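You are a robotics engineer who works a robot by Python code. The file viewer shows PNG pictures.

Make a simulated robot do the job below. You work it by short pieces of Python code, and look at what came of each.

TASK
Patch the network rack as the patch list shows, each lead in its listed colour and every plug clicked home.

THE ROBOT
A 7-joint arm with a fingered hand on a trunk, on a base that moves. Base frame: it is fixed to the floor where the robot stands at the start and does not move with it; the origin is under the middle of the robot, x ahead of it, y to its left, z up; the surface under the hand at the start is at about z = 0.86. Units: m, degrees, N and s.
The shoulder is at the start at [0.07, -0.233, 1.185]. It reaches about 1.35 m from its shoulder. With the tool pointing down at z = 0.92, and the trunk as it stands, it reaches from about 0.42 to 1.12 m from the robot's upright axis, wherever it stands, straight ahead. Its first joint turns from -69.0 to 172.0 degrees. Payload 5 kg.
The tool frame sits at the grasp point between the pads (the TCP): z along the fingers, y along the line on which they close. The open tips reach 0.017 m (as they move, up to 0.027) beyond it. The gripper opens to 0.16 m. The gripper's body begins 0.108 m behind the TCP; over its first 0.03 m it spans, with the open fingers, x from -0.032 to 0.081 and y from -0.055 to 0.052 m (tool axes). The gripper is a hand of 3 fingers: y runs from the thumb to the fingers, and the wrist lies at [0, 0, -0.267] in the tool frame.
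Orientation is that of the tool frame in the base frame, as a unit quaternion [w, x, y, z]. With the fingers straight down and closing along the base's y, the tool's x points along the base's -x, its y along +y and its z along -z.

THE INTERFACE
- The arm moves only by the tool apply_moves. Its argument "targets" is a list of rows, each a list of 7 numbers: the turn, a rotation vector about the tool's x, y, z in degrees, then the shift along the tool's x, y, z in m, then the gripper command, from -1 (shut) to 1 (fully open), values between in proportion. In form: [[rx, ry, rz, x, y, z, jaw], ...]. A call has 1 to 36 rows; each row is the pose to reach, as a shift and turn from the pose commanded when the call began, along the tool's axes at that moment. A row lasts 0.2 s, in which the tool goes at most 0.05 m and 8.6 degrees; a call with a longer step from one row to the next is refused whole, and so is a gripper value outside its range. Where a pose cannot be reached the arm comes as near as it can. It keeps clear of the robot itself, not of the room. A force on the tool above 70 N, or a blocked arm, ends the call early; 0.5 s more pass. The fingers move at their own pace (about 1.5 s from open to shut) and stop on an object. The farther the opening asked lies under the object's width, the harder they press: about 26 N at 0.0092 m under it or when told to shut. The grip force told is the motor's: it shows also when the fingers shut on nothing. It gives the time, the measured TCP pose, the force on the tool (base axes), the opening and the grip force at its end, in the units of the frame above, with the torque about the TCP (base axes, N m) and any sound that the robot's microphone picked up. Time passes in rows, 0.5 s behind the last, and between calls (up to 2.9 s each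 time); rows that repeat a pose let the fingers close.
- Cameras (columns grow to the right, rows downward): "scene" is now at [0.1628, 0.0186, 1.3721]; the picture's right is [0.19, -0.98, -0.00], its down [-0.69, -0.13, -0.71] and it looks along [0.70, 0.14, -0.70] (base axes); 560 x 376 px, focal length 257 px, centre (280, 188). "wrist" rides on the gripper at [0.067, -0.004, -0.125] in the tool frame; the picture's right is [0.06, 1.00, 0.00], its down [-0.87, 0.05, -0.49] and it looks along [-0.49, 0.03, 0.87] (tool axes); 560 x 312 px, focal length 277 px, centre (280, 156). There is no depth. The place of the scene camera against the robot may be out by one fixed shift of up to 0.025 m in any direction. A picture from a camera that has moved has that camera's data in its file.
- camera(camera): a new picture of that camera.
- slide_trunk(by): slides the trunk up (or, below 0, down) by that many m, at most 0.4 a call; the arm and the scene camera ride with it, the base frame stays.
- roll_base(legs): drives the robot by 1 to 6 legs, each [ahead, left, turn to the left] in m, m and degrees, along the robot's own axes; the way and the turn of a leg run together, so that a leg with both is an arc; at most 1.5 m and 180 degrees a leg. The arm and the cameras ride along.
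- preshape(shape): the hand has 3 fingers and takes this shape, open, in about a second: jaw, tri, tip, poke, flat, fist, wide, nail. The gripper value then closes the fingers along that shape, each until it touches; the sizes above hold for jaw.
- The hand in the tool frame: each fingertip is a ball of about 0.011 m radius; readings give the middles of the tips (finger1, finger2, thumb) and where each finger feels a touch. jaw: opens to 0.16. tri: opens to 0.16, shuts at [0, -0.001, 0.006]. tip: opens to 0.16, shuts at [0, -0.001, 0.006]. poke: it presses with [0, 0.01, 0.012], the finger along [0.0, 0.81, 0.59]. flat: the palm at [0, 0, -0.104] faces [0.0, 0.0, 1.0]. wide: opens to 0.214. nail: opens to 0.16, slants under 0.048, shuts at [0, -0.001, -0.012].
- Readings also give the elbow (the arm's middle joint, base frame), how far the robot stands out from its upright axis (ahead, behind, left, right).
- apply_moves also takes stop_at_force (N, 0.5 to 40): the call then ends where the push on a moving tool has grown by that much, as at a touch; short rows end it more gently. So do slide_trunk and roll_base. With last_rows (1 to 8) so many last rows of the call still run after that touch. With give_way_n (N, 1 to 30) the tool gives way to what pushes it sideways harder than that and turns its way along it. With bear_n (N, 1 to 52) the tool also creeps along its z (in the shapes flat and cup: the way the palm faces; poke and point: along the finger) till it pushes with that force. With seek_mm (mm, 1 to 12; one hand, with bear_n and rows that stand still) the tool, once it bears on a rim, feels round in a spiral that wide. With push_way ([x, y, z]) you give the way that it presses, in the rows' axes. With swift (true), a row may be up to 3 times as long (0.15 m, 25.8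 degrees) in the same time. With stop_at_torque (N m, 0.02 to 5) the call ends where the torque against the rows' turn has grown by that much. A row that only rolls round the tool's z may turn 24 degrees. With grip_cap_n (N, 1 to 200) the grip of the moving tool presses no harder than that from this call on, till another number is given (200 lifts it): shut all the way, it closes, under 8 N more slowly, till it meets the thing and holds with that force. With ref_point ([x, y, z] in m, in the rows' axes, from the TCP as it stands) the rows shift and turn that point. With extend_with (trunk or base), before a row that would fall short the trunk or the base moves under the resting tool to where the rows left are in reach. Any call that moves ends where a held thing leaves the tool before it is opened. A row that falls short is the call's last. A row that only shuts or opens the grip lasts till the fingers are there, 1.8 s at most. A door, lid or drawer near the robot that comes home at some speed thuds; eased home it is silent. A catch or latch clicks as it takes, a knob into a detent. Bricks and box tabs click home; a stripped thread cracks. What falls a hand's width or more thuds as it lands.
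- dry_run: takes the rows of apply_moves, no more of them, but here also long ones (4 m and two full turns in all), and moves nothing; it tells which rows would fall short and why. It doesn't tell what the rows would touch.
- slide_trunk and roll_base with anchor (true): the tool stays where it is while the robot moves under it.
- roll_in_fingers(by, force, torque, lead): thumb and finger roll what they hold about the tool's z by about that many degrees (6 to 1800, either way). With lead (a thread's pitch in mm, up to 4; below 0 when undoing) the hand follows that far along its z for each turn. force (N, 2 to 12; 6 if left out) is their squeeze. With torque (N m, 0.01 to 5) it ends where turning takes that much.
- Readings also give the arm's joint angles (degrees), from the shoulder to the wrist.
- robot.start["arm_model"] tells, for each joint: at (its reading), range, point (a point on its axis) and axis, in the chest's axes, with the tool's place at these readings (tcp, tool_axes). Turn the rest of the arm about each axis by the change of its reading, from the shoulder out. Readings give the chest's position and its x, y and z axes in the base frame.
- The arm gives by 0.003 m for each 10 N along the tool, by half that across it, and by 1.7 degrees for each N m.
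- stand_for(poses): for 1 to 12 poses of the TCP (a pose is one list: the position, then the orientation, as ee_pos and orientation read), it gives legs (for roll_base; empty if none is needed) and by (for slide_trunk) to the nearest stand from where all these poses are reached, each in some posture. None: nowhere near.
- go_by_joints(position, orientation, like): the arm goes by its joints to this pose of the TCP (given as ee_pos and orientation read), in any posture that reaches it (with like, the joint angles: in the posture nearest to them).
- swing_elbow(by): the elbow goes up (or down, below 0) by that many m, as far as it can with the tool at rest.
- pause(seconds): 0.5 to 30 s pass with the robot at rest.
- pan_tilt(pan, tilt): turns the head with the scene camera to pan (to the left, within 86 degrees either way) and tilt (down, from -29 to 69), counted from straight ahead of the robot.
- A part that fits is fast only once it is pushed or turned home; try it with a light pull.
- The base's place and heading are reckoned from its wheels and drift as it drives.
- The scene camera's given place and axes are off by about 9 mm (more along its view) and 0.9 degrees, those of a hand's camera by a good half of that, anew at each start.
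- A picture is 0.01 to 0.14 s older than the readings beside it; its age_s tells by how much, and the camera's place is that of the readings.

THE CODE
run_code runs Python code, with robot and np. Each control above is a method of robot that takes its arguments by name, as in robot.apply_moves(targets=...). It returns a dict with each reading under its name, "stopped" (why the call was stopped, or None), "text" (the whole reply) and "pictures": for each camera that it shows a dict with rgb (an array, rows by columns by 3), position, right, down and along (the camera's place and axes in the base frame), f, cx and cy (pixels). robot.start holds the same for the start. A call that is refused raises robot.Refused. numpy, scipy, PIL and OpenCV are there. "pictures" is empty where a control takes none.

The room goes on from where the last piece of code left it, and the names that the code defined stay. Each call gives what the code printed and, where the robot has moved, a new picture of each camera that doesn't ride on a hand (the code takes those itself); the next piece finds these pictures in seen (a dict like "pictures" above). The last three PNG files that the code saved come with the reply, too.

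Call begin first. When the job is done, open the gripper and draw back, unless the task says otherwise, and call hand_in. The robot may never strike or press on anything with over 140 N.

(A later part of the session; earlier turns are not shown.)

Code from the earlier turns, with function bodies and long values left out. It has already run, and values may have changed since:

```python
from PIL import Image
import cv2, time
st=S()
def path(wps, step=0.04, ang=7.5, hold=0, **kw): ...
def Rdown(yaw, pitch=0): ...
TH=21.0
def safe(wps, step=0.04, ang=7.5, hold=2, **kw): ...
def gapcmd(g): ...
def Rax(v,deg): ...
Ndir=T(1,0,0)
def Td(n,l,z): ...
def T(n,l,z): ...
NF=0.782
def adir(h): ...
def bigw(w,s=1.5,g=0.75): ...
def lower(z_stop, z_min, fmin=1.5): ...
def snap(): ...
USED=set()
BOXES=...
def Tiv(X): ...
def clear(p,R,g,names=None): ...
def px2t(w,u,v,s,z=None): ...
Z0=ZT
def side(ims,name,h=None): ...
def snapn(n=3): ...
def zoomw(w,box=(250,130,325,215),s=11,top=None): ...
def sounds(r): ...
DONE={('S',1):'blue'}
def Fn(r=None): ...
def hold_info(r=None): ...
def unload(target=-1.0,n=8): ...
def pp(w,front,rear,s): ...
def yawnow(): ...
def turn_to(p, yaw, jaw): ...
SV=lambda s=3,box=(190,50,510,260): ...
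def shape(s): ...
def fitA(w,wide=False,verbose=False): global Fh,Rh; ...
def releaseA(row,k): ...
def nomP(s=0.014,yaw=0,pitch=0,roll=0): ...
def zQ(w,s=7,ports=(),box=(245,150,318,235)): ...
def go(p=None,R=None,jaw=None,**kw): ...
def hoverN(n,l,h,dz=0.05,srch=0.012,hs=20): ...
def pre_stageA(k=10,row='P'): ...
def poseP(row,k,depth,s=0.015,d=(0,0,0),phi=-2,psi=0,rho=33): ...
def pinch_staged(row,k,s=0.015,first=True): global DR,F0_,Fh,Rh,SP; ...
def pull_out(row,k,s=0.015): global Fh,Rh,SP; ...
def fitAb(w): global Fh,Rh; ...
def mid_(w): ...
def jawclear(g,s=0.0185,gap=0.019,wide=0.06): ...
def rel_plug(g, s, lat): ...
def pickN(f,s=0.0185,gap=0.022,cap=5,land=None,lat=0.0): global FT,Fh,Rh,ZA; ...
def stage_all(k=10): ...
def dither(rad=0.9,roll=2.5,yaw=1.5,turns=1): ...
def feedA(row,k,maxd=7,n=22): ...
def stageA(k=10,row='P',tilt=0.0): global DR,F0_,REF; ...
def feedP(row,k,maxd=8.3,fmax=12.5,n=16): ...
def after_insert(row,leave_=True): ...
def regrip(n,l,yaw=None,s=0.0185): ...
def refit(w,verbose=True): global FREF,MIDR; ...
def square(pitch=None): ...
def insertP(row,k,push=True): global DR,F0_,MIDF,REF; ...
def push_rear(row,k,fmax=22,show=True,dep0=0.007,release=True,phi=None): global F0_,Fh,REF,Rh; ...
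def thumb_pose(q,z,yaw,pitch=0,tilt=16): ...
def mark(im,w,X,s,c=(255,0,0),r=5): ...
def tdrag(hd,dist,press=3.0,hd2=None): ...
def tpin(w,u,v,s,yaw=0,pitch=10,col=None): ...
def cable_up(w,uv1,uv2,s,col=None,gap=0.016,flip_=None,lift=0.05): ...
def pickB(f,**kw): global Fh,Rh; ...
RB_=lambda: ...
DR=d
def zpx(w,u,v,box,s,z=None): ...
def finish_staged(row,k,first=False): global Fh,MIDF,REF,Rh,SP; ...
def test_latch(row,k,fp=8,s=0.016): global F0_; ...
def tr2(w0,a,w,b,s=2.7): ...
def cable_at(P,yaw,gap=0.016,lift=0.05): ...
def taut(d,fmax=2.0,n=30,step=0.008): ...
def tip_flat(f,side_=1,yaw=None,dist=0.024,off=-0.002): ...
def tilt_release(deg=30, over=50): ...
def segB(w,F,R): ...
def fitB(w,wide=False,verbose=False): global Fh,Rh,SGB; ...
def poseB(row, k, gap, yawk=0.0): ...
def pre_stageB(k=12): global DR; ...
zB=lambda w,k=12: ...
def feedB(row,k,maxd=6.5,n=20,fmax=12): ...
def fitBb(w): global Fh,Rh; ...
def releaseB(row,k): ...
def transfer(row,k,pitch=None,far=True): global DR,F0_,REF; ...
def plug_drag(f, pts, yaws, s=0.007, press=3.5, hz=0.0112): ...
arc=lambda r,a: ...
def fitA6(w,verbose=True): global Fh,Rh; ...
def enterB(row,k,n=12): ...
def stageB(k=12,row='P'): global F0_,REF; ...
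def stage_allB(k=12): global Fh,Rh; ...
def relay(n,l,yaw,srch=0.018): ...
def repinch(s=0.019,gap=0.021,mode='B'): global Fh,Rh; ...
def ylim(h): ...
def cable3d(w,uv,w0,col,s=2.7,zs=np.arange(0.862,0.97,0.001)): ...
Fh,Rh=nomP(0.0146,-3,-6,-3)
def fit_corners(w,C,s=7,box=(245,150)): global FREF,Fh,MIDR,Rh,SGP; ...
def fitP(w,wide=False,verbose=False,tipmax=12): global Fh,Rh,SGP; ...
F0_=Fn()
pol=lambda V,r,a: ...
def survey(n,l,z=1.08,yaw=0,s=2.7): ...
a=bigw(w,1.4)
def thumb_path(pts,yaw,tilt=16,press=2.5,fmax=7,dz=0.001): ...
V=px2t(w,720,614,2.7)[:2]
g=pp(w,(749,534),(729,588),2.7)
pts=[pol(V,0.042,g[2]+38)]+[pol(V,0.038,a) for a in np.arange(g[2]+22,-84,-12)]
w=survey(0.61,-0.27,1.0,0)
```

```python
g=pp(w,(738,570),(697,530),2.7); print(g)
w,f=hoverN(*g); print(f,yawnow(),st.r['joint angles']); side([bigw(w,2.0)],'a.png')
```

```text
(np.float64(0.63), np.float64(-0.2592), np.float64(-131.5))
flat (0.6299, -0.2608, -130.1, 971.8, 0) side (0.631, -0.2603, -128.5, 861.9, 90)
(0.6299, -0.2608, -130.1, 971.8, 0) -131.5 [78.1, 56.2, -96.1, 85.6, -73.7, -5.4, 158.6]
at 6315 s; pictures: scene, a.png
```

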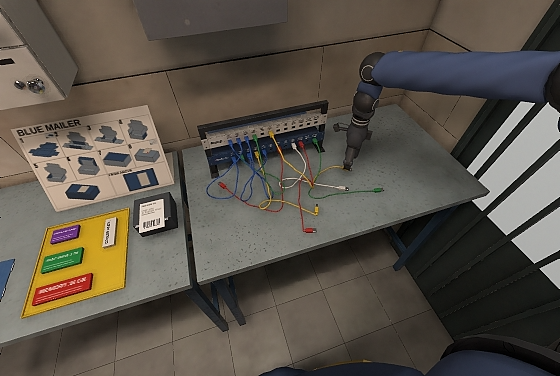

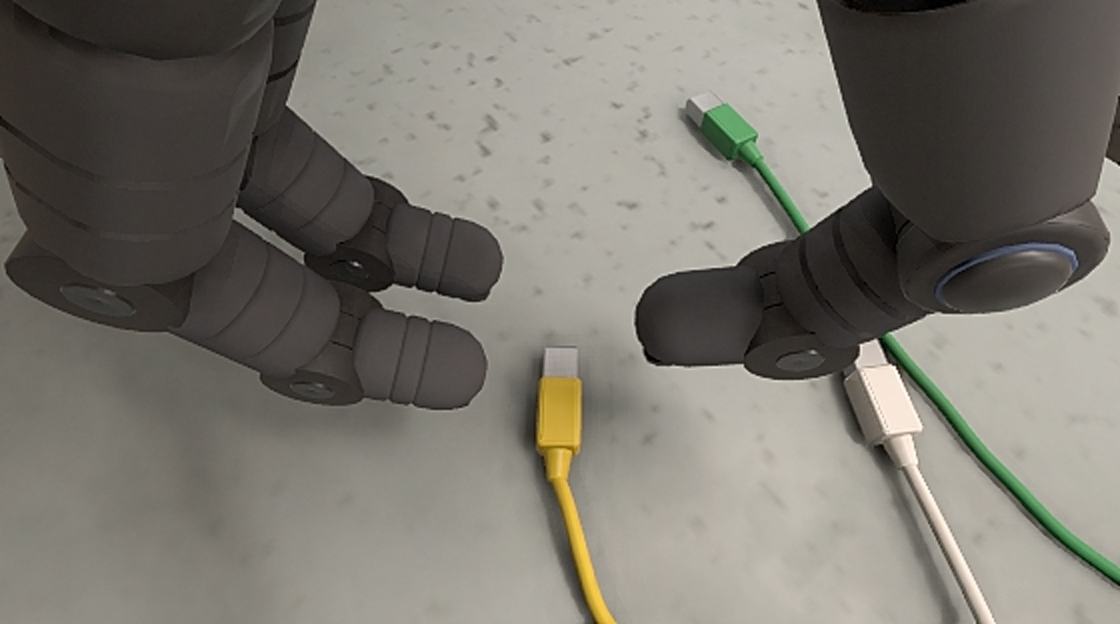

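```python
w=pickN((*f[:4],0),s=0.0195); a=np.array(Image.open('a.png')); go(jaw=-1,hold=2,grip_cap_n=10)
safe(turn_to(T(0.63,-0.20,0.94),-30,-1),step=0.02,stop_at_force=4,hold=1); hold_info(); w=snapn(2); fitA6(w); side([a,bigw(w,1.3)],'a.png')
```

```text
corr [-1.1  0.4  0. ] (0.6313, -0.2604, -127.2, 1165.8, 0)
down z 0.8584 [ 1.  -0.7  4. ] gap 0.0223 F 0.1 [ 20.9  21.5 -22.9] [[14.0, 19.0, -2.0], [-14.0, 18.0, -1.0], None]
gap 0.0086 F 4.9 [ 13.6  14.2 -16.5] [[13.0, 7.0, -8.0], [-14.0, 10.0, -8.0], [-1.0, -7.0, -13.0]]
gap 0.0082 F 5.2 [ 13.6  13.8 -16.5] [[14.0, 5.0, -9.0], [-14.0, 6.0, -12.0], [-2.0, -7.0, -12.0]]
top fit 7.86 [-18.2  -1.5  -6.5] [-6.8 -1.1 -0.5]
gap 0.0071 F 10.0 [ 13.6  13.5 -16. ] [[13.0, 4.0, -9.0], [-14.0, 6.0, -12.0], [-3.0, -6.0, -11.0]]
top fit6 8.27 [-18.8  -1.5  -6.5] [-6.8  0.4 -9.6]
at 6338 s; pictures: scene, a.png
```

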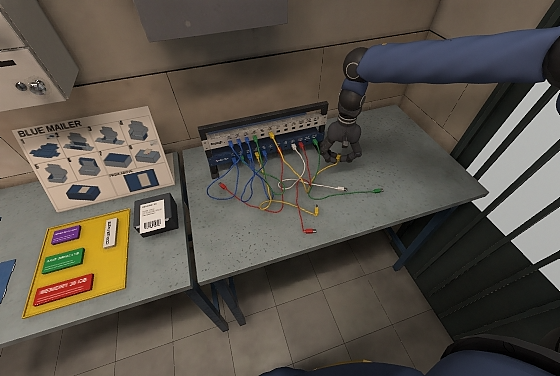

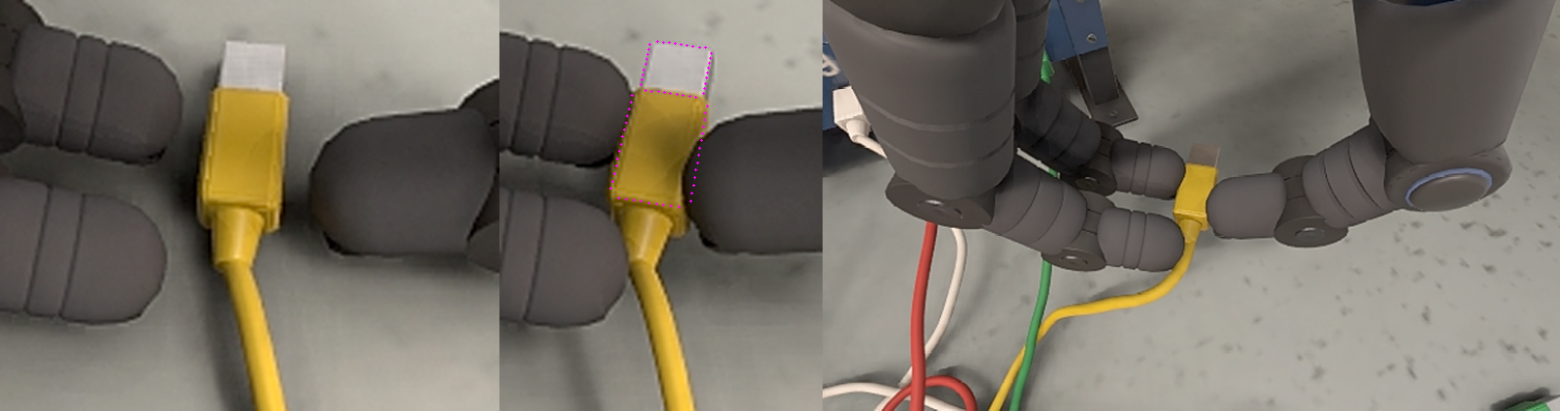

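```python
fitA(w,True,True); w=pre_stageA(10); w,dep,res=stageA(10); print(dep,res); side([zoomw(w,(230,80,350,200),5,200),bigw(w,1.5)],'a.png')
```

```text
top fit 7.93 [-18.7  -0.8  -6.5] [-6.3  0.4 -1.1]
anchor [-0.2 -1.   0.9] [ 1.1 79. ]
top fit 7.72 [-19.9  -1.2  -6.7] [-7.3  0.5 -0.7]
approach [11.6, -1.1, 1.0] [2.0, 0.5, -1.0] [1.5, -0.2, -0.1] [0.5 2.7 0.4]
-1.0(-0.2,0.6)F[0.3, 0.1, 0.1] 0.6(0.0,0.6)F[0.1, 0.1, 0.4] 1.3(-0.0,0.3)F[-0.1, -0.3, 0.2] 2.1(-0.2,-0.0)F[0.1, 0.4, -0.2] 2.9(-0.1,-0.4)F[-3.0, 0.9, -1.4] 3.8(-0.4,0.4)F[-4.5, 0.1, -0.6] 2.8(-0.5,0.6)F[-6.1, 0.7, -0.2] d 4.1(-0.3,1.3)F[-7.0, 0.5, 0.5] d 6.9(-1.2,-0.6)F[-3.1, 1.2, -1.2] 6.2(-0.8,0.5)F[-5.8, -0.3, 1.1] 6.5(-0.8,1.1)F[-8.1, 0.0, 1.4] 6.7(-0.8,0.8)F[-9.4, -0.1, 1.7] 7.3(-1.0,0.8)F[-11.6, -1.1, 2.3] deep
gap 0.0067 F 9.6 [ 12.6  14.3 -16. ] [[12.0, 4.0, -6.0], [-16.0, 7.0, -12.0], [-1.0, -7.0, -14.0]]
7.289186834826512 deep
at 6361 s; pictures: scene, a.png
```

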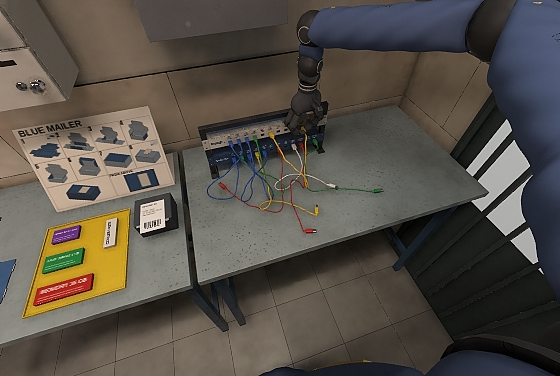

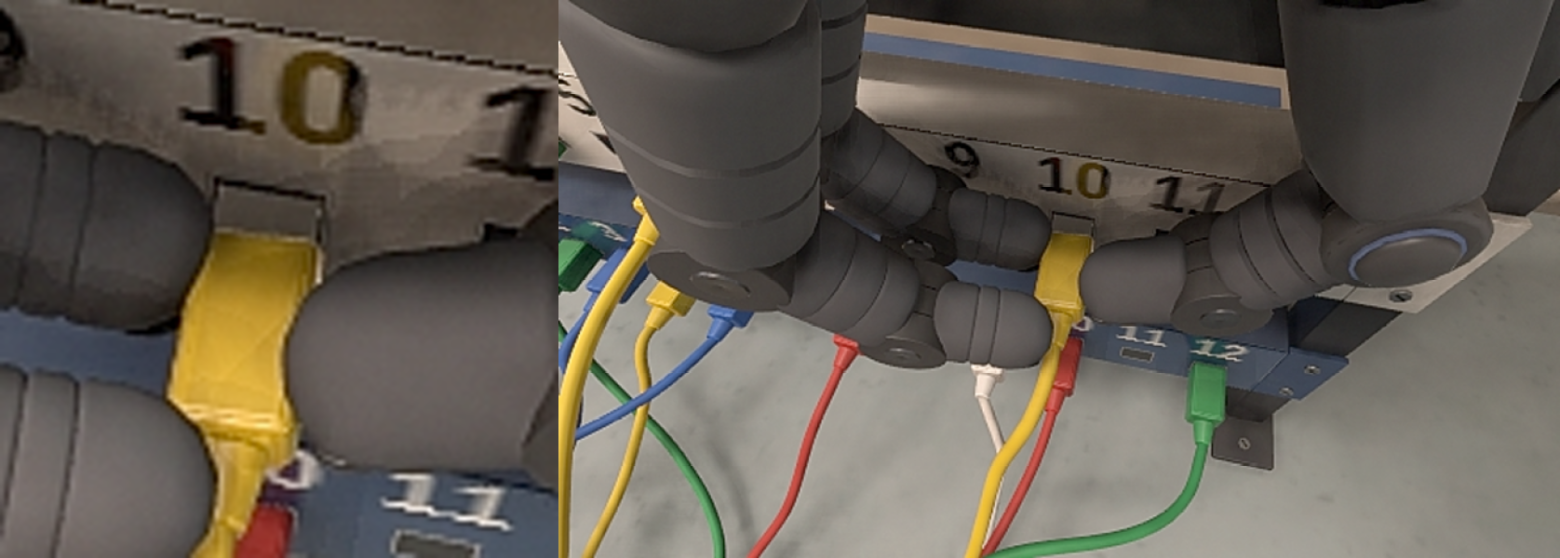

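```python
releaseA('P',10)
_poseP=poseP; _nomP=nomP; PSI=-12
def poseP(row,k,depth,s=0.015,d=(0,0,0),phi=-2,psi=0,rho=33): return _poseP(row,k,depth,s,d,phi,psi+PSI,rho)
def nomP(s=0.014,yaw=0,pitch=0,roll=0): return _nomP(s,yaw-PSI,pitch,roll)
ims=pinch_staged('P',10,s=0.017); print(st.r['joint angles']); side(ims+[bigw(snap(),1.3)],'a.png')
```

```text
rack [ 1.  -1.1  2. ] [ 1.1 38.9] plug 10.9 [ 0.   0.1  0.1  0.2  6.1 -1.2]
rack [ 0.1 -1.7  3. ] [ 1.  39.1] plug 9.9 [ 0.5  0.   0.3  3.   2.9 -0.9]
corr [ 4.  -3.  -1.2] depth 6.0
rack [ 1.3 -1.   2.8] [ 1.1 33.7] plug 10.4 [ 0.3  0.   0.3  2.6  3.1 -1.2]
corr [-0.   0.7  0.3] depth 6.3
gap 0.0026 F 22.0 [ 11.8  -1.5 -13. ] [[11.0, 6.0, 6.0], None, [3.0, -5.0, 5.0]]
[34.5, 47.7, -78.5, 98.7, 65.0, -33.0, 73.0]
at 6393 s; pictures: scene, a.png
```

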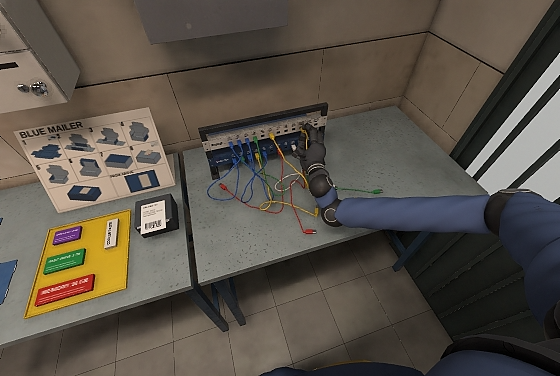

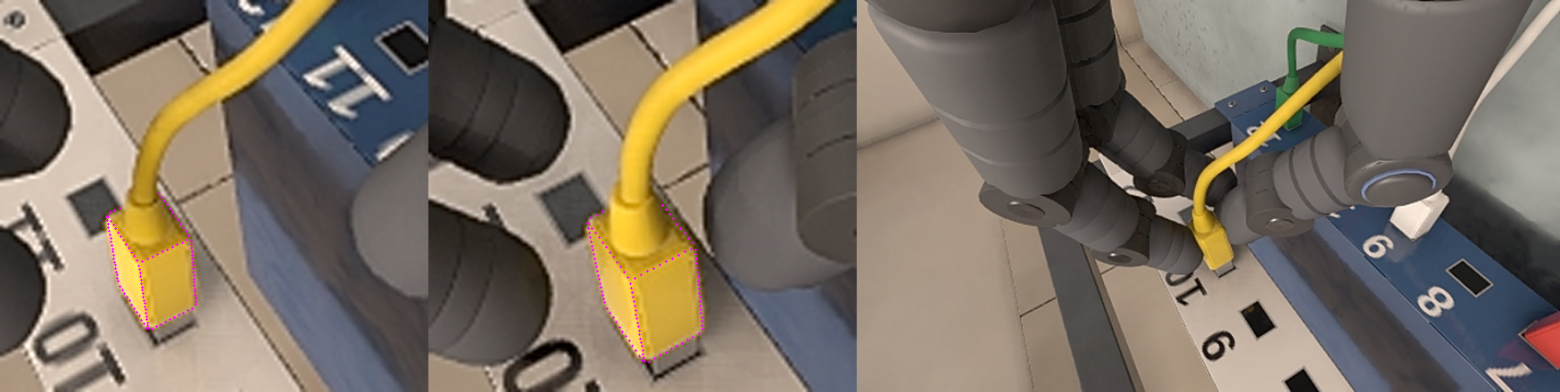

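```python
w=pull_out('P',10,s=0.017); print(Fn().round(1)); s_=robot.camera(camera='scene')['pictures']['scene']['rgb']; side([zQ(w,7),bigw(w,1.7)],'a.png'); side([cv2.resize(s_[100:250,220:400],None,fx=7,fy=7,interpolation=cv2.INTER_CUBIC)],'b.png')
```

```text
[np.float64(-0.5), np.float64(-0.7), np.float64(-0.5), np.float64(-0.4), np.float64(-0.6)] gap 0.003 F 9.6 [ 11.8   1.8 -13.4] [[11.0, 4.0, 6.0], None, [5.0, -6.0, 6.0]]
pinch fit 0.81 [16.2  4.9  0.7] [19.9 -0.3 -4.4]
[-0.  -0.3 -0.4]
at 6399 s; pictures: scene, a.png, b.png
```

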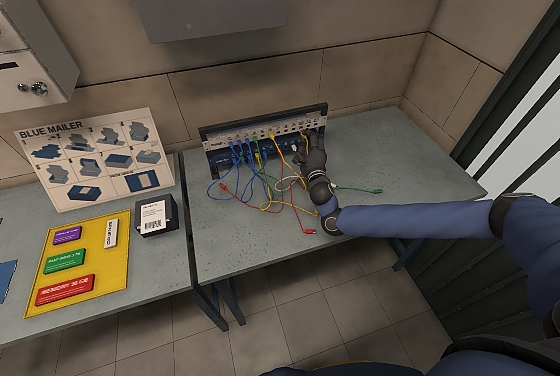

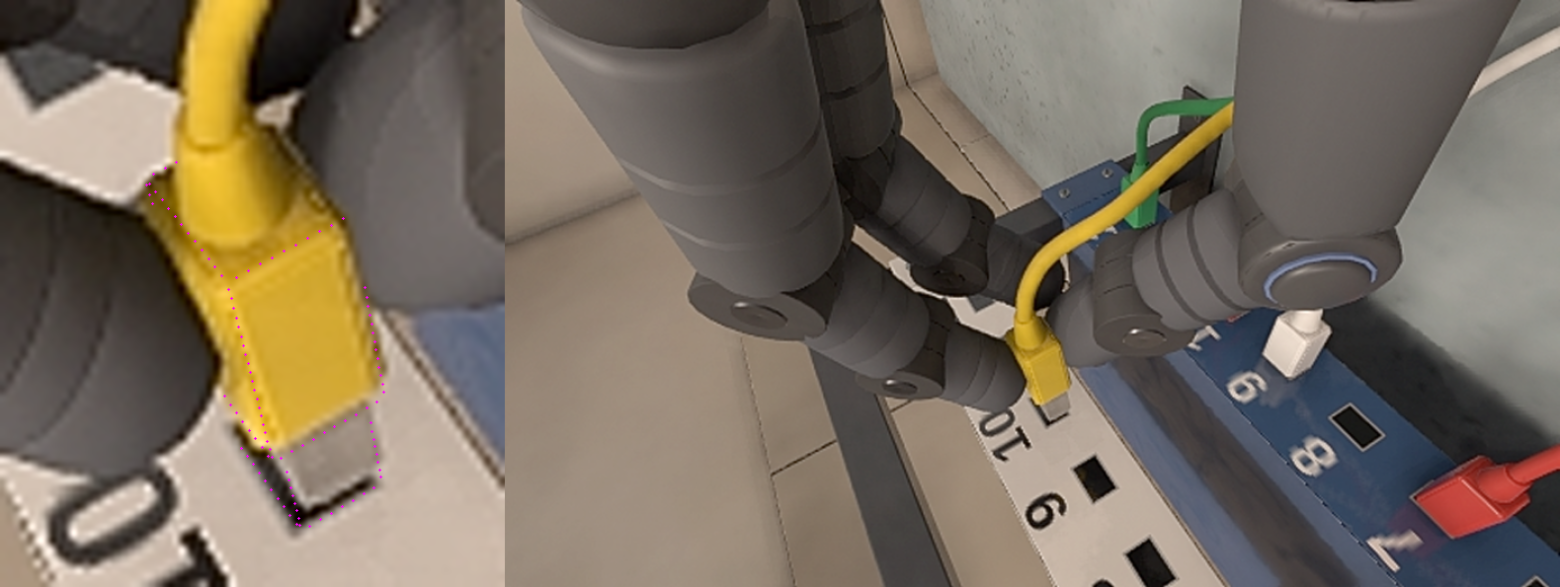

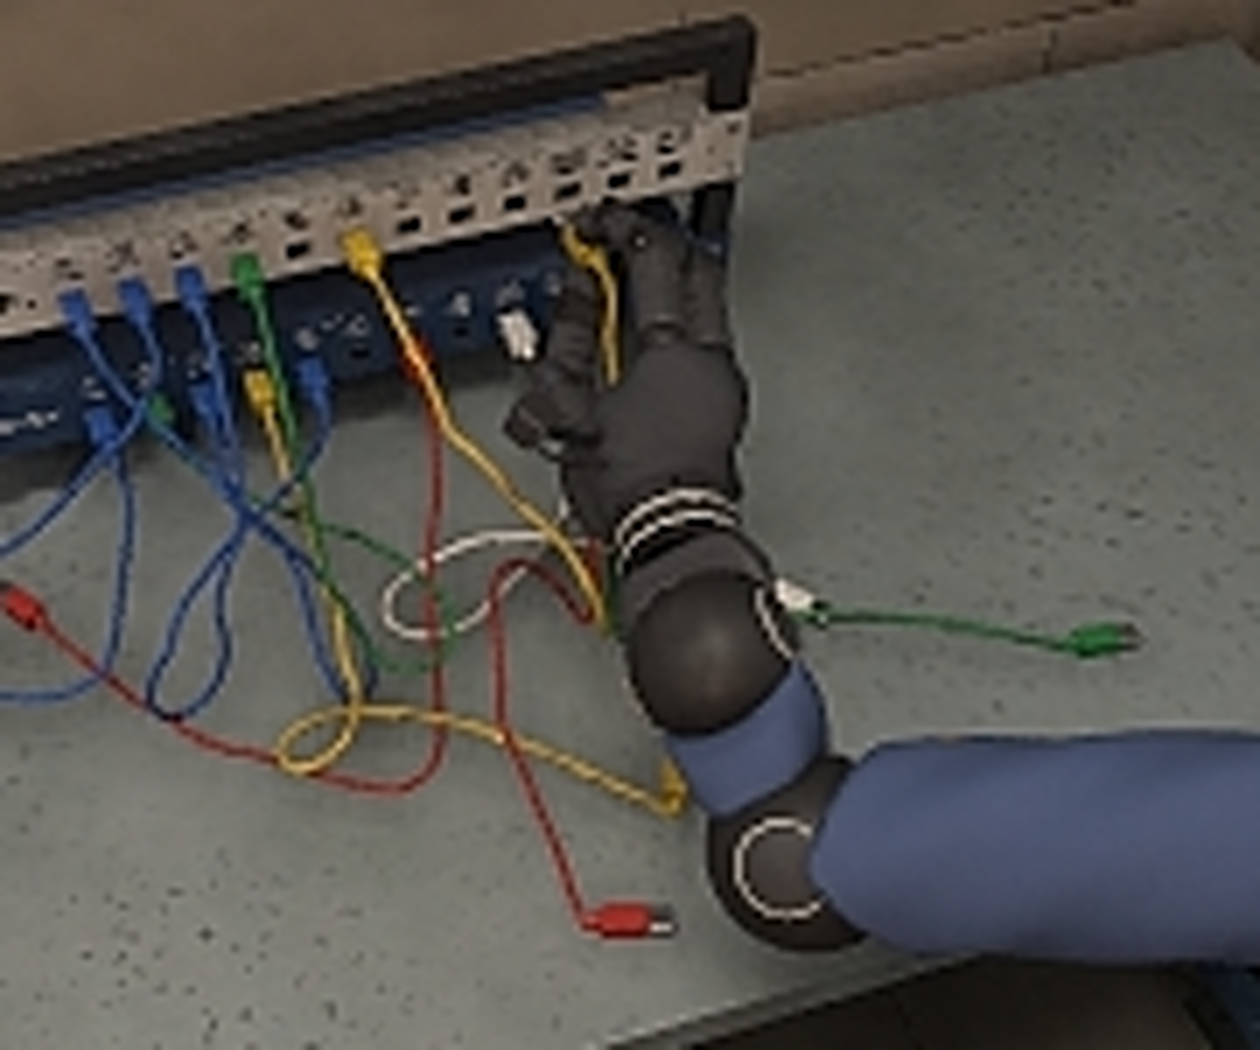

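```python
print((Rh.inv().apply(w['tips']-Fh)*1000).round(1)); w=transfer('S',8,pitch=-3); print(Fn().round(1))
```

```text
[[-15.5  -1.1  13.7]
 [-26.4 -17.8 -11.6]
 [-18.4   1.9 -15.5]]
elbow [ 0.23 -0.38  1.23] [51.7, 49.3, -107.6, 104.5, 84.2, -41.5, 71.1] arm clear 0.042
base [-0.375  0.271  0.   ] -2.27 stopped in leg 1: the robot was blocked (the scanner: something stands in the base's way); the commanded pose is now the measured one [ 0.686 -0.108  1.027] elbow [ 0.07 -0.3   1.25]
elbow [ 0.17 -0.24  1.4 ] [83.5, 29.0, -146.9, 76.2, 52.0, -63.9, 132.8] arm clear 0.107
gap 0.0009 F 10.0 [ 11.8   2.  -13.4] [[10.0, 5.0, 5.0], None, [4.0, -5.0, 6.0]]
anchor [-4.3 -0.5  2.4] [ 1.1 58.3]
pinch fit 0.71 [16.2  4.6  0.7] [19.4 -3.8 -3.5]
elbow [ 0.21 -0.17  1.44] [88.4, 21.3, -144.0, 78.0, 5.2, -74.1, 172.7] arm clear 0.126
arm clear 0.032 [76.9, 19.3, -143.3, 66.6, 30.8, -73.2, 152.1]
gap 0.0001 F 9.7 [ 13.2   1.1 -12.4] [[11.0, 6.0, 7.0], None, [3.0, -4.0, 6.0]]
[-0.  -0.3  0.8]
at 6427 s; pictures: scene, a.png
```

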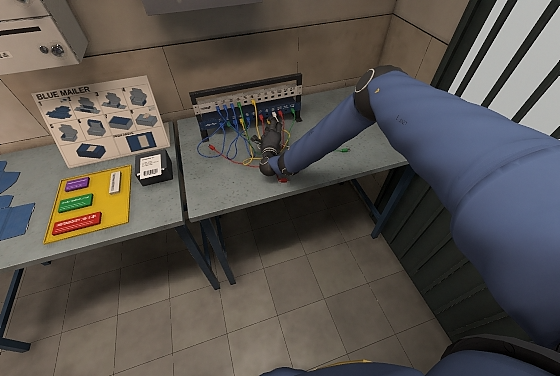

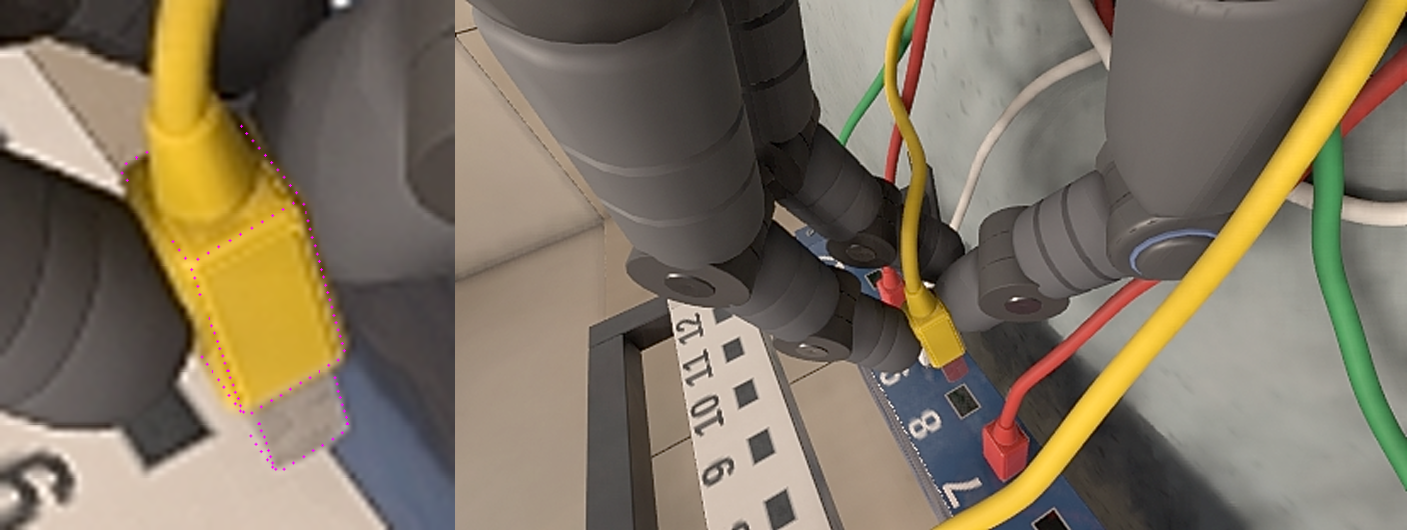

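```python
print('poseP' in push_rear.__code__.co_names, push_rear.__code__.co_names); ok=insertP('S',8,push=False); a=np.array(Image.open('a.png')); side([a,bigw(snap(),1.4)],'a.png')
```

```text
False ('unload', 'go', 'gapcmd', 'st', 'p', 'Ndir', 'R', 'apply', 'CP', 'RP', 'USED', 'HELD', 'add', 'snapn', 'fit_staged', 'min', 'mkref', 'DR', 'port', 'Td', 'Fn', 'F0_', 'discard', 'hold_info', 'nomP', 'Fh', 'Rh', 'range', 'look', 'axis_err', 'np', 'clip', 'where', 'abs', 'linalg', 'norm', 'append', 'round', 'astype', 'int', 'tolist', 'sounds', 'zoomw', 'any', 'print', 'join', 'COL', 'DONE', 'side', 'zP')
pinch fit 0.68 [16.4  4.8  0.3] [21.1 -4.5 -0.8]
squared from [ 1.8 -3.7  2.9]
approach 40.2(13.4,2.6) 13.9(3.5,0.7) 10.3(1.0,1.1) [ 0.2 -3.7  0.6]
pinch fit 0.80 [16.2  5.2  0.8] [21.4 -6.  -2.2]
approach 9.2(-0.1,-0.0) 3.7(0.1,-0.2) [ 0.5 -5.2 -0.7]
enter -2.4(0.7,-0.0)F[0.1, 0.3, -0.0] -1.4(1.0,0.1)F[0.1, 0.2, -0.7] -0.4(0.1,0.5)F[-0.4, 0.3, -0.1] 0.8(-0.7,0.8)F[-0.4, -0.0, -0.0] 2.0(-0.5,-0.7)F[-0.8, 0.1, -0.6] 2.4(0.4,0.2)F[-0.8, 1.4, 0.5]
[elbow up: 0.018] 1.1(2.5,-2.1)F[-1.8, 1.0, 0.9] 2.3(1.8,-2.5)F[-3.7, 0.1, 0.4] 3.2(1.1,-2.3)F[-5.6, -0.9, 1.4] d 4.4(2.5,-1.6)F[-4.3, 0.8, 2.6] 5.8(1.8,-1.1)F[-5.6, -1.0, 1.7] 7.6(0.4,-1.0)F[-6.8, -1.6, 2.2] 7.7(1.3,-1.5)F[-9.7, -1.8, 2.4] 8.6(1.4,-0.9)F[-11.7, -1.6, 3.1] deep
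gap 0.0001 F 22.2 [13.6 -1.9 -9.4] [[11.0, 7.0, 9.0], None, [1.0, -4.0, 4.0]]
at 6448 s; pictures: scene, a.png
```

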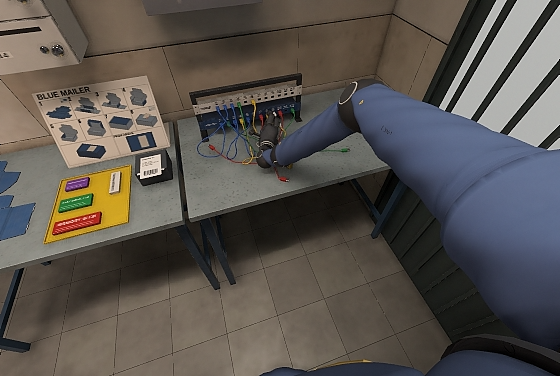

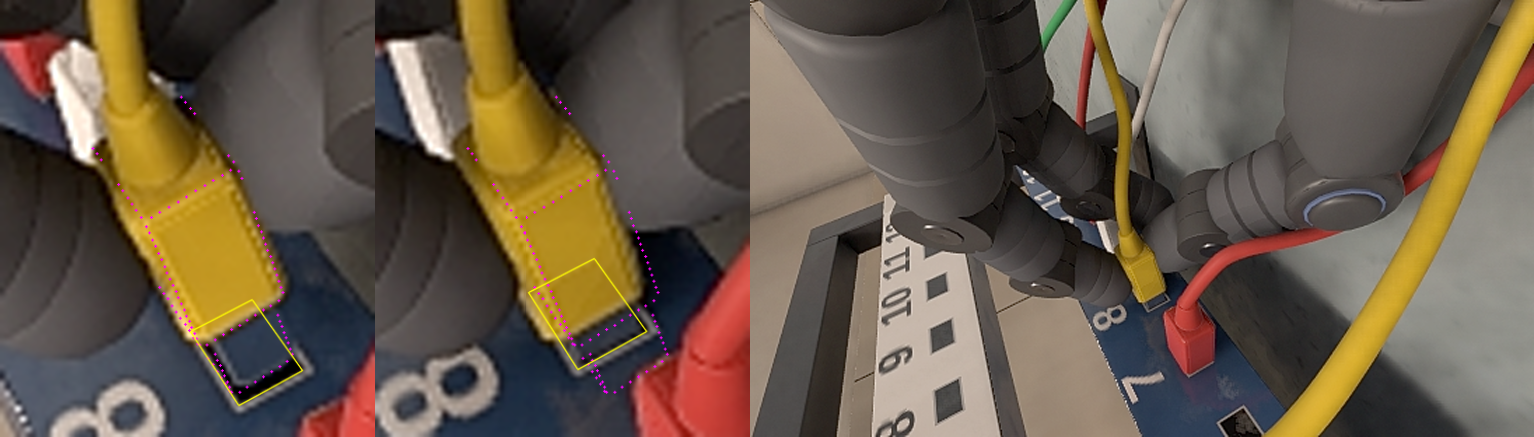

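```python
import dis,io
b=io.StringIO(); dis.dis(push_rear,file=b,depth=0); out=[]
for ins in dis.get_instructions(push_rear):
    if ins.starts_line: out.append('\n')
    if ins.opname.startswith(('LOAD','STORE')) : out.append(('=' if 'STORE' in ins.opname else '')+str(ins.argval))
    elif ins.opname in('BINARY_OP','COMPARE_OP'): out.append(ins.argrepr)
    elif ins.opname.startswith('CALL'): out.append('()')
print(' '.join(out)[:5000])
```

```text
release unload () go gapcmd 0.012 () 4 ('jaw', 'hold') () go st p Ndir 0.01 * - 0.008 1 ('step', 'hold') () 
 st p st R apply CP () + =C RP phi row S bool(==) 3 -2 phi -2 33 () =Rn go ('C', 'Rn') apply CP () - Rn 3 3 4 ('ang', 'hold', 'stop_at_force') () 
 ('row', 'k') USED =was HELD add ('row', 'k') () snapn 2 () =w fit_staged ('w', 'row') ('k', 'dep0') 2 () =('F1', 'R1') =('v', 'sg') min ('dep0', 'v') 0 1000 / + 0.012 () =dep 0.031 0.012 dep - + =at mkref ('w', 'row') k DR () 
 w tcp w R apply CP (0, 0.002, 0) + () + =C port ('row', 'k') () Td DR () + Ndir at * - C - =e go st p e + 0.008 3 ('step', 'hold') () Fn () =F0_ HELD discard ('row', 'k') () 
 go -1 6 18 ('jaw', 'hold', 'grip_cap_n') () hold_info () was =ok =log =ims nomP 0.029 0 0 -3 () =Fh =Rh Fn () F0_ - =f 0 =after 
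 range 26 () =i 
 look ('row', 'k') () =w =_ axis_err ('w', 'row') k () =e np clip np where abs e 1 None () 0.4 > e 1 None 0 () 0.6 * np where abs f 1 None () 2.0 > f 1 None 0 () 0.25 * + -1.5 1.5 () =sd 
 np linalg norm e 1 None () 1.8 bool(<) f 0 -9 bool(>) 2 1.3 0.3 =dn 
 i log append %.1f(%.1f,%.1f)%s%s e np round f () astype int () tolist () sounds r ()  () % () 
 f 0 -9 bool(<) ims append zoomw w (255, 170, 325, 235) 3 170 () () 
 f 0 fmax bool(<) after 1 bool(>) ok after 2 bool(>) f 0 fend bool(<) 
 go st p Td dn sd () () 1000 / + 2 ('hold',) () =r Fn () F0_ - =f 
 any <code object <genexpr> at 0x7f79e90e7230, file "<string>", line 15> sounds r () () () True =ok 0 =after 
 after ok += =after 
 
 print   join log () snapped ok () hold_info () unload () go gapcmd 0.014 () 4 ('jaw', 'hold') () snapn 2 () =w 
 ok USED add ('row', 'k') () COL DONE ('row', 'k') =None 
 show side ims -7 None zP w () b.png () 
 ok w
at 6448 s; pictures: none, as the robot has not moved
```

```python
unload(); ims=[]; z=lambda:zoomw(snapn(2),(250,150,335,250),3.6,190)
ims.append(z()); go(jaw=-1,hold=5,grip_cap_n=1); hold_info(); ims.append(z()); print((Fn()-F0_).round(1))
for i in range(3):
    go(st.p-Ndir*0.0015,hold=2); print((Fn()-F0_).round(1),end=' '); hold_info(); ims.append(z())
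side(ims,'a.png')
```

```text
gap 0.0001 F 1.0 [ 12.8   1.9 -12.4] [[11.0, 6.0, 7.0], [-16.0, 6.0, 11.0], [4.0, -5.0, 5.0]]
[-1.3 -0.7  0.5]
[ 1.2 -0.7  0.7] gap 0.0001 F 0.6 [ 12.8   3.6 -14.3] [[11.0, 6.0, 8.0], [-16.0, 8.0, 15.0], [5.0, -6.0, 5.0]]
[ 2.9 -0.3 -0.4] gap 0.0001 F 0.6 [ 12.8   3.4 -14.3] [[10.0, 6.0, 8.0], [-16.0, 7.0, 15.0], [4.0, -6.0, 4.0]]
[3.  0.5 0.4] gap 0.0001 F 0.7 [ 12.8   3.4 -14.3] [[11.0, 6.0, 8.0], [-19.0, 15.0, 9.0], [5.0, -5.0, 5.0]]
at 6453 s; pictures: scene, a.png
```

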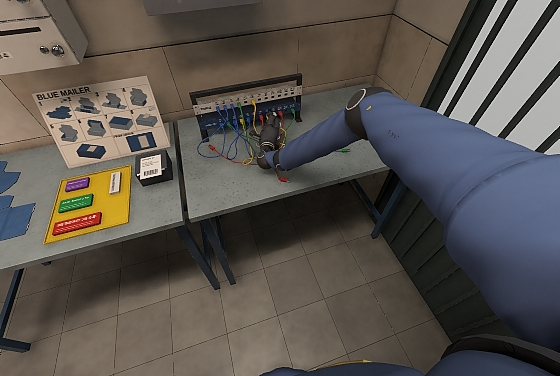

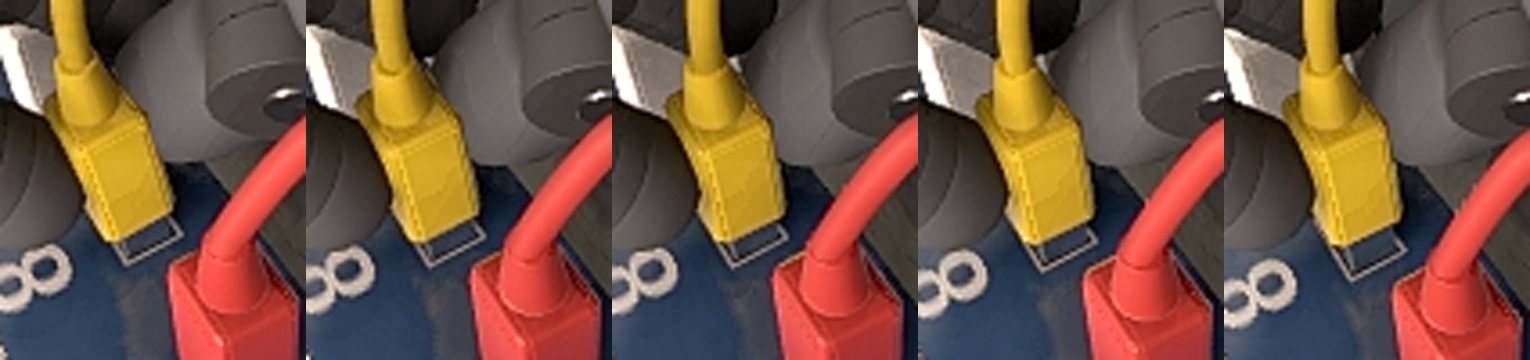

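```python
go(jaw=-1,hold=5,grip_cap_n=26); hold_info(); ims=[z()]; w=snapn(2); fitP(w,True,True); MIDF=mid_(w); SP=float(-(Rh.inv().apply(w['tips']-Fh)*1000)[[0,2],0].mean()); print(SP)
w,dep,res=feedP('S',8,maxd=11.8,fmax=18,n=14); hold_info(); ims.append(z()); side(ims+[zQ(snapn(2),4.2,[('S',8)])],'a.png')
```

```text
gap 0.0001 F 25.8 [ 12.8  -0.9 -11.4] [[11.0, 7.0, 8.0], None, [2.0, -5.0, 3.0]]
pinch fit 0.75 [16.   4.9  2.6] [20.6  0.3 -2. ]
17.08493898177357
4.0(-0.2,-0.1)F[-0.0, -0.7, 3.1] 5.1(-0.2,-0.6)F[-2.1, -0.4, 1.8] 6.7(-0.7,-0.9)F[-4.0, -0.7, 1.7] 7.6(-0.6,-0.4)F[-3.4, -1.0, 3.0] 8.9(-0.6,-1.3)F[-6.4, -1.0, 1.8] 9.0(-0.2,-0.9)F[-8.2, -0.7, 2.3] 9.9(-0.3,-1.0)F[-9.9, -0.6, 3.5] 10.3(-0.4,-1.1)F[-11.9, -1.8, 2.8] 10.9(-0.4,-1.0)F[-13.2, -1.8, 2.6] 11.2(-0.2,-0.8)F[-13.8, -1.3, 2.8] 11.6(0.2,-0.7)F[-15.7, -0.3, 3.0] 13.6(0.1,-0.7)F[-13.9, -1.6, 1.5] deep
gap 0.0001 F 26.0 [14.  -0.9 -9.9] [[10.0, 8.0, 8.0], None, [0.0, -4.0, 3.0]]
at 6463 s; pictures: scene, a.png
```

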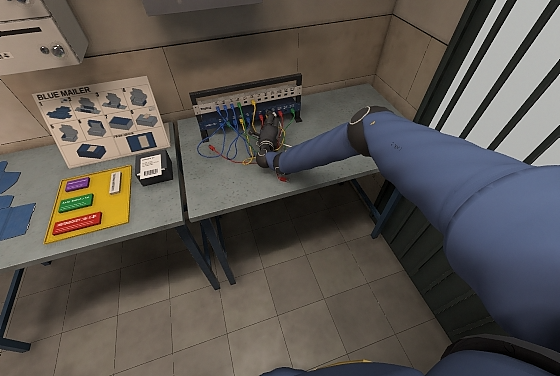

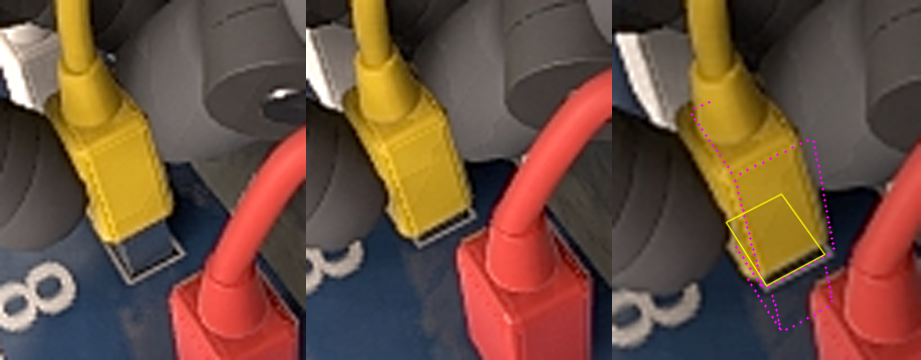

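```python
ims=[]; snapd=False
for i in range(6):
    f=Fn()-F0_; sd=np.clip(np.where(abs(f[1:])>1.5,f[1:],0)*0.2,-0.6,0.6); r=go(st.p+Td(1.0,*sd)/1000,hold=2); f=Fn()-F0_; w=snapn(2); ims.append(zoomw(w,(250,150,335,250),3.0,190))
    print(f.round(1),sounds(r),'tips to face',((NF+DR[0]-Tiv(w['tcp']+w['R'].apply(w['tips']))[:,0])*1000).round(1),end=' '); hold_info()
    if sounds(r) or f[0]<-22: break
side(ims,'a.png')
```

```text
[-14.4  -0.6   1. ] [] tips to face [15.7 26.6 19.2] gap 0.0001 F 25.7 [14.  -0.9 -9.9] [[11.0, 6.0, 8.0], None, [1.0, -4.0, 4.0]]
[-16.1  -0.8   0.7] [] tips to face [15.5 26.4 19. ] gap 0.0001 F 25.5 [14.  -0.9 -9.9] [[10.0, 7.0, 8.0], None, [1.0, -4.0, 4.0]]
[-17.8   0.2   1.3] ['heard: snap'] tips to face [14.8 25.  18.3] gap 0.0001 F 25.7 [14.  -1.7 -9.9] [[14.0, 8.0, 10.0], None, [1.0, -5.0, 4.0]]
at 6465 s; pictures: scene, a.png
```

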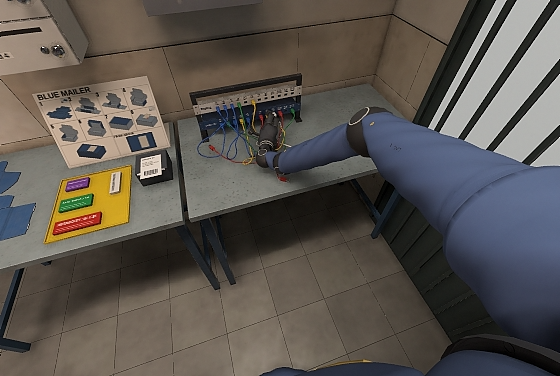

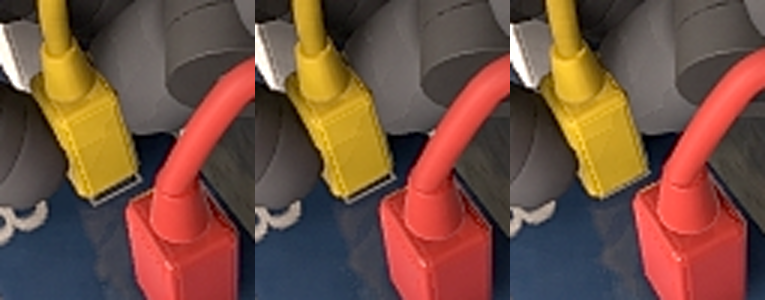

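```python
ims=[]
for i in range(3):
    r=go(st.p+Td(1.0,0,0)/1000,hold=2); f=Fn()-F0_; print(f.round(1),sounds(r))
    if f[0]<-20.5: break
ims.append(z()); unload(); go(jaw=-1,hold=5,grip_cap_n=1); hold_info(); ims.append(z())
for i in range(10):
    go(st.p-Ndir*0.002,hold=1); f=Fn()-F0_; w=snap(); d=((NF+DR[0]-Tiv(w['tcp']+w['R'].apply(w['tips']))[:,0])*1000); print(f.round(1),d.round(1),end=' '); hold_info()
    if i%4==3: ims.append(z())
    if f[0]>7 or d[1]>41: break
ims.append(z()); side(ims,'a.png')
```

```text
[-20.6  -0.1   1.6] []
gap 0.0001 F 1.2 [ 13.2  -0.4 -12.5] [[12.0, 5.0, 8.0], [-16.0, 5.0, 7.0], [2.0, -5.0, 5.0]]
[ 2.1  0.5 -2.3] [15.7 27.8 18.4] gap 0.0001 F 1.0 [ 13.8  -0.4 -13.9] [[11.0, 6.0, 8.0], [-17.0, 6.0, 8.0], [4.0, -5.0, 5.0]]
[ 2.8  1.2 -1.6] [17.1 29.  19.8] gap 0.0001 F 1.0 [ 13.8   0.4 -13.9] [[11.0, 5.0, 8.0], [-17.0, 6.0, 9.0], [4.0, -6.0, 6.0]]
[ 4.1  1.5 -2.3] [19.  30.6 21.1] gap 0.0001 F 0.9 [ 12.5   0.8 -14.3] [[11.0, 4.0, 8.0], [-18.0, 8.0, 11.0], [5.0, -5.0, 6.0]]
[ 1.7  1.1 -2.3] [21.5 32.1 23.6] gap 0.0001 F 0.7 [ 12.5   1.9 -14.3] [[11.0, 5.0, 8.0], [-16.0, 7.0, 13.0], [4.0, -6.0, 6.0]]
[ 3.3  0.7 -1.3] [23.  34.1 24.6] gap 0.0001 F 1.3 [ 11.1   3.9 -14.3] [[11.0, 4.0, 8.0], [-18.0, 9.0, 13.0], [5.0, -8.0, 6.0]]
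[ 2.1  1.  -0.7] [26.2 36.5 28.9] gap 0.0001 F 1.0 [ 11.1   5.3 -15.3] [[11.0, 3.0, 9.0], [-19.0, 13.0, 11.0], [6.0, -7.0, 9.0]]
[ 0.6 -0.6  0.1] [29.1 39.  31.9] gap 0.0001 F 0.6 [  9.7   5.3 -12.9] [[13.0, 3.0, 12.0], None, [6.0, -7.0, 10.0]]
[ 2.   0.  -0.1] [29.7 40.3 33.2] gap 0.0001 F 0.7 [  8.9   5.3 -12.9] [[13.0, 3.0, 12.0], None, [7.0, -4.0, 8.0]]
[ 1.   0.3 -0.4] [32.4 42.3 35.2] gap 0.0001 F 1.2 [  9.2   5.3 -12.9] [[11.0, 2.0, 10.0], None, [6.0, -4.0, 7.0]]
at 6474 s; pictures: scene, a.png
```

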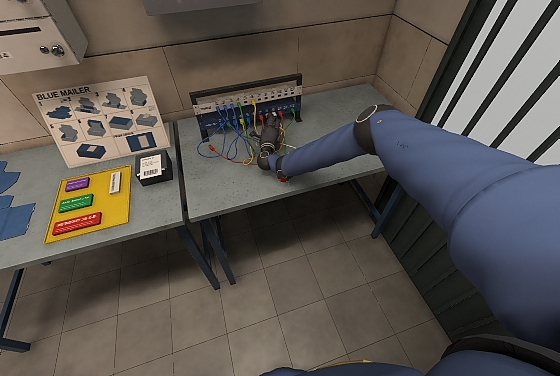

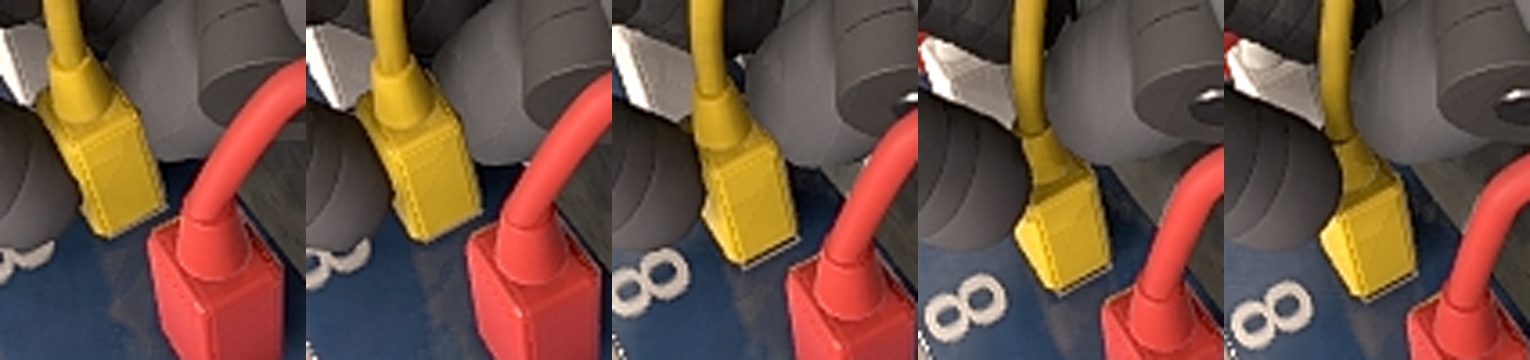

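```python
ims=[z()]; F0_=Fn(); go(jaw=-1,hold=5,grip_cap_n=15); hold_info()
for i in range(12):
    f=Fn()-F0_; sd=np.clip(np.where(abs(f[1:])>2,f[1:],0)*0.25,-0.8,0.8); r=go(st.p+Td(1.3,*sd)/1000,hold=2); f=Fn()-F0_; w=snap(); d=((NF+DR[0]-Tiv(w['tcp']+w['R'].apply(w['tips']))[:,0])*1000); print(f.round(1),d.round(1),sounds(r))
    if i%3==2: ims.append(z())
    if f[0]<-18: break
ims.append(z()); unload(); ims.append(z()); side(ims[-5:],'a.png')
```

```text
gap 0.0001 F 6.7 [  7.8   3.1 -12.5] [[10.0, 2.0, 9.0], None, [3.0, -3.0, 6.0]]
[-0.4 -0.1  0.1] [31.1 42.1 35.9] []
[-3.3 -0.1  0.8] [30.2 40.9 34.5] []
[-4.9 -0.3  1.9] [30.4 41.  34.6] []
[elbow up: 0.020] [-7.  -0.8  2.5] [30.6 39.9 33.6] []
[-9.9 -0.7  1.7] [30.  39.4 33. ] []
[-12.1  -0.3   2.7] [30.7 40.1 35.7] []
[-13.7  -0.4   0.6] [29.3 38.8 34.4] []
[-15.1  -0.7   2.6] [29.1 38.6 34.2] []
[-18.5   0.5   2.4] [28.8 38.3 33.9] []
at 6488 s; pictures: scene, a.png
```

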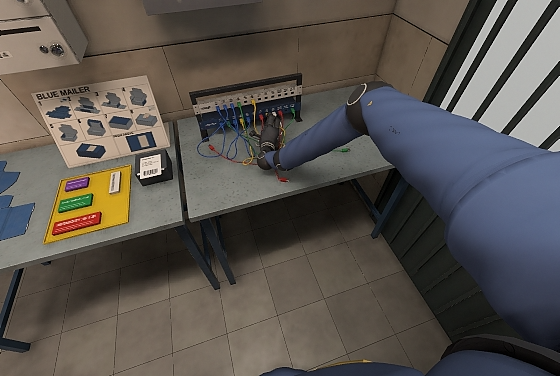

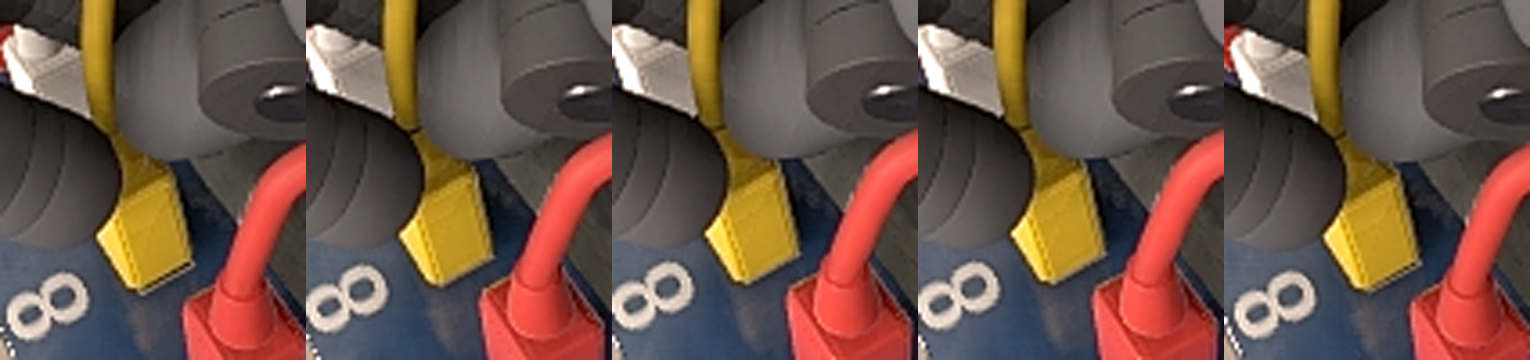

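```python
USED.add(('S',8)); DONE[('S',8)]='yellow'; PSI=0
def gs(*a,**k):
    r=go(*a,stop_at_force=k.pop('f',4),**k)
    if r['stopped']: side([bigw(snap(),1.7),SV(3.0)],'a.png'); raise RuntimeError('stopped %s'%Fn().round(1))
    return r
def leaveP():
    go(jaw=gapcmd(0.014),hold=5); gs(st.p-Ndir*0.018,step=0.008,hold=1); w=snapn(2); go(jaw=gapcmd(0.024),hold=1); gs(st.p+Td(-0.025,0.004,0.008),step=0.01); go(jaw=gapcmd(0.04),hold=1); gs(st.p+Td(-0.045,0.02,0.05),step=0.02); gs(st.p+Td(-0.03,0.01,0.09),hold=2); return w
go(jaw=gapcmd(0.014),hold=5,grip_cap_n=10); print(Fn().round(1)); gs(st.p-Ndir*0.018,step=0.008,hold=1); a=bigw(snapn(2),1.4); go(jaw=gapcmd(0.03),hold=2); gs(st.p+Td(-0.06,0.015,0.02),step=0.01,hold=2); print(Fn().round(1)); side([a,bigw(snapn(2),1.4)],'a.png')
```

```text
[-1.7  2.  -1.6]
[ 2.5 -1.1  1.3]
at 6495 s; pictures: scene, a.png
```

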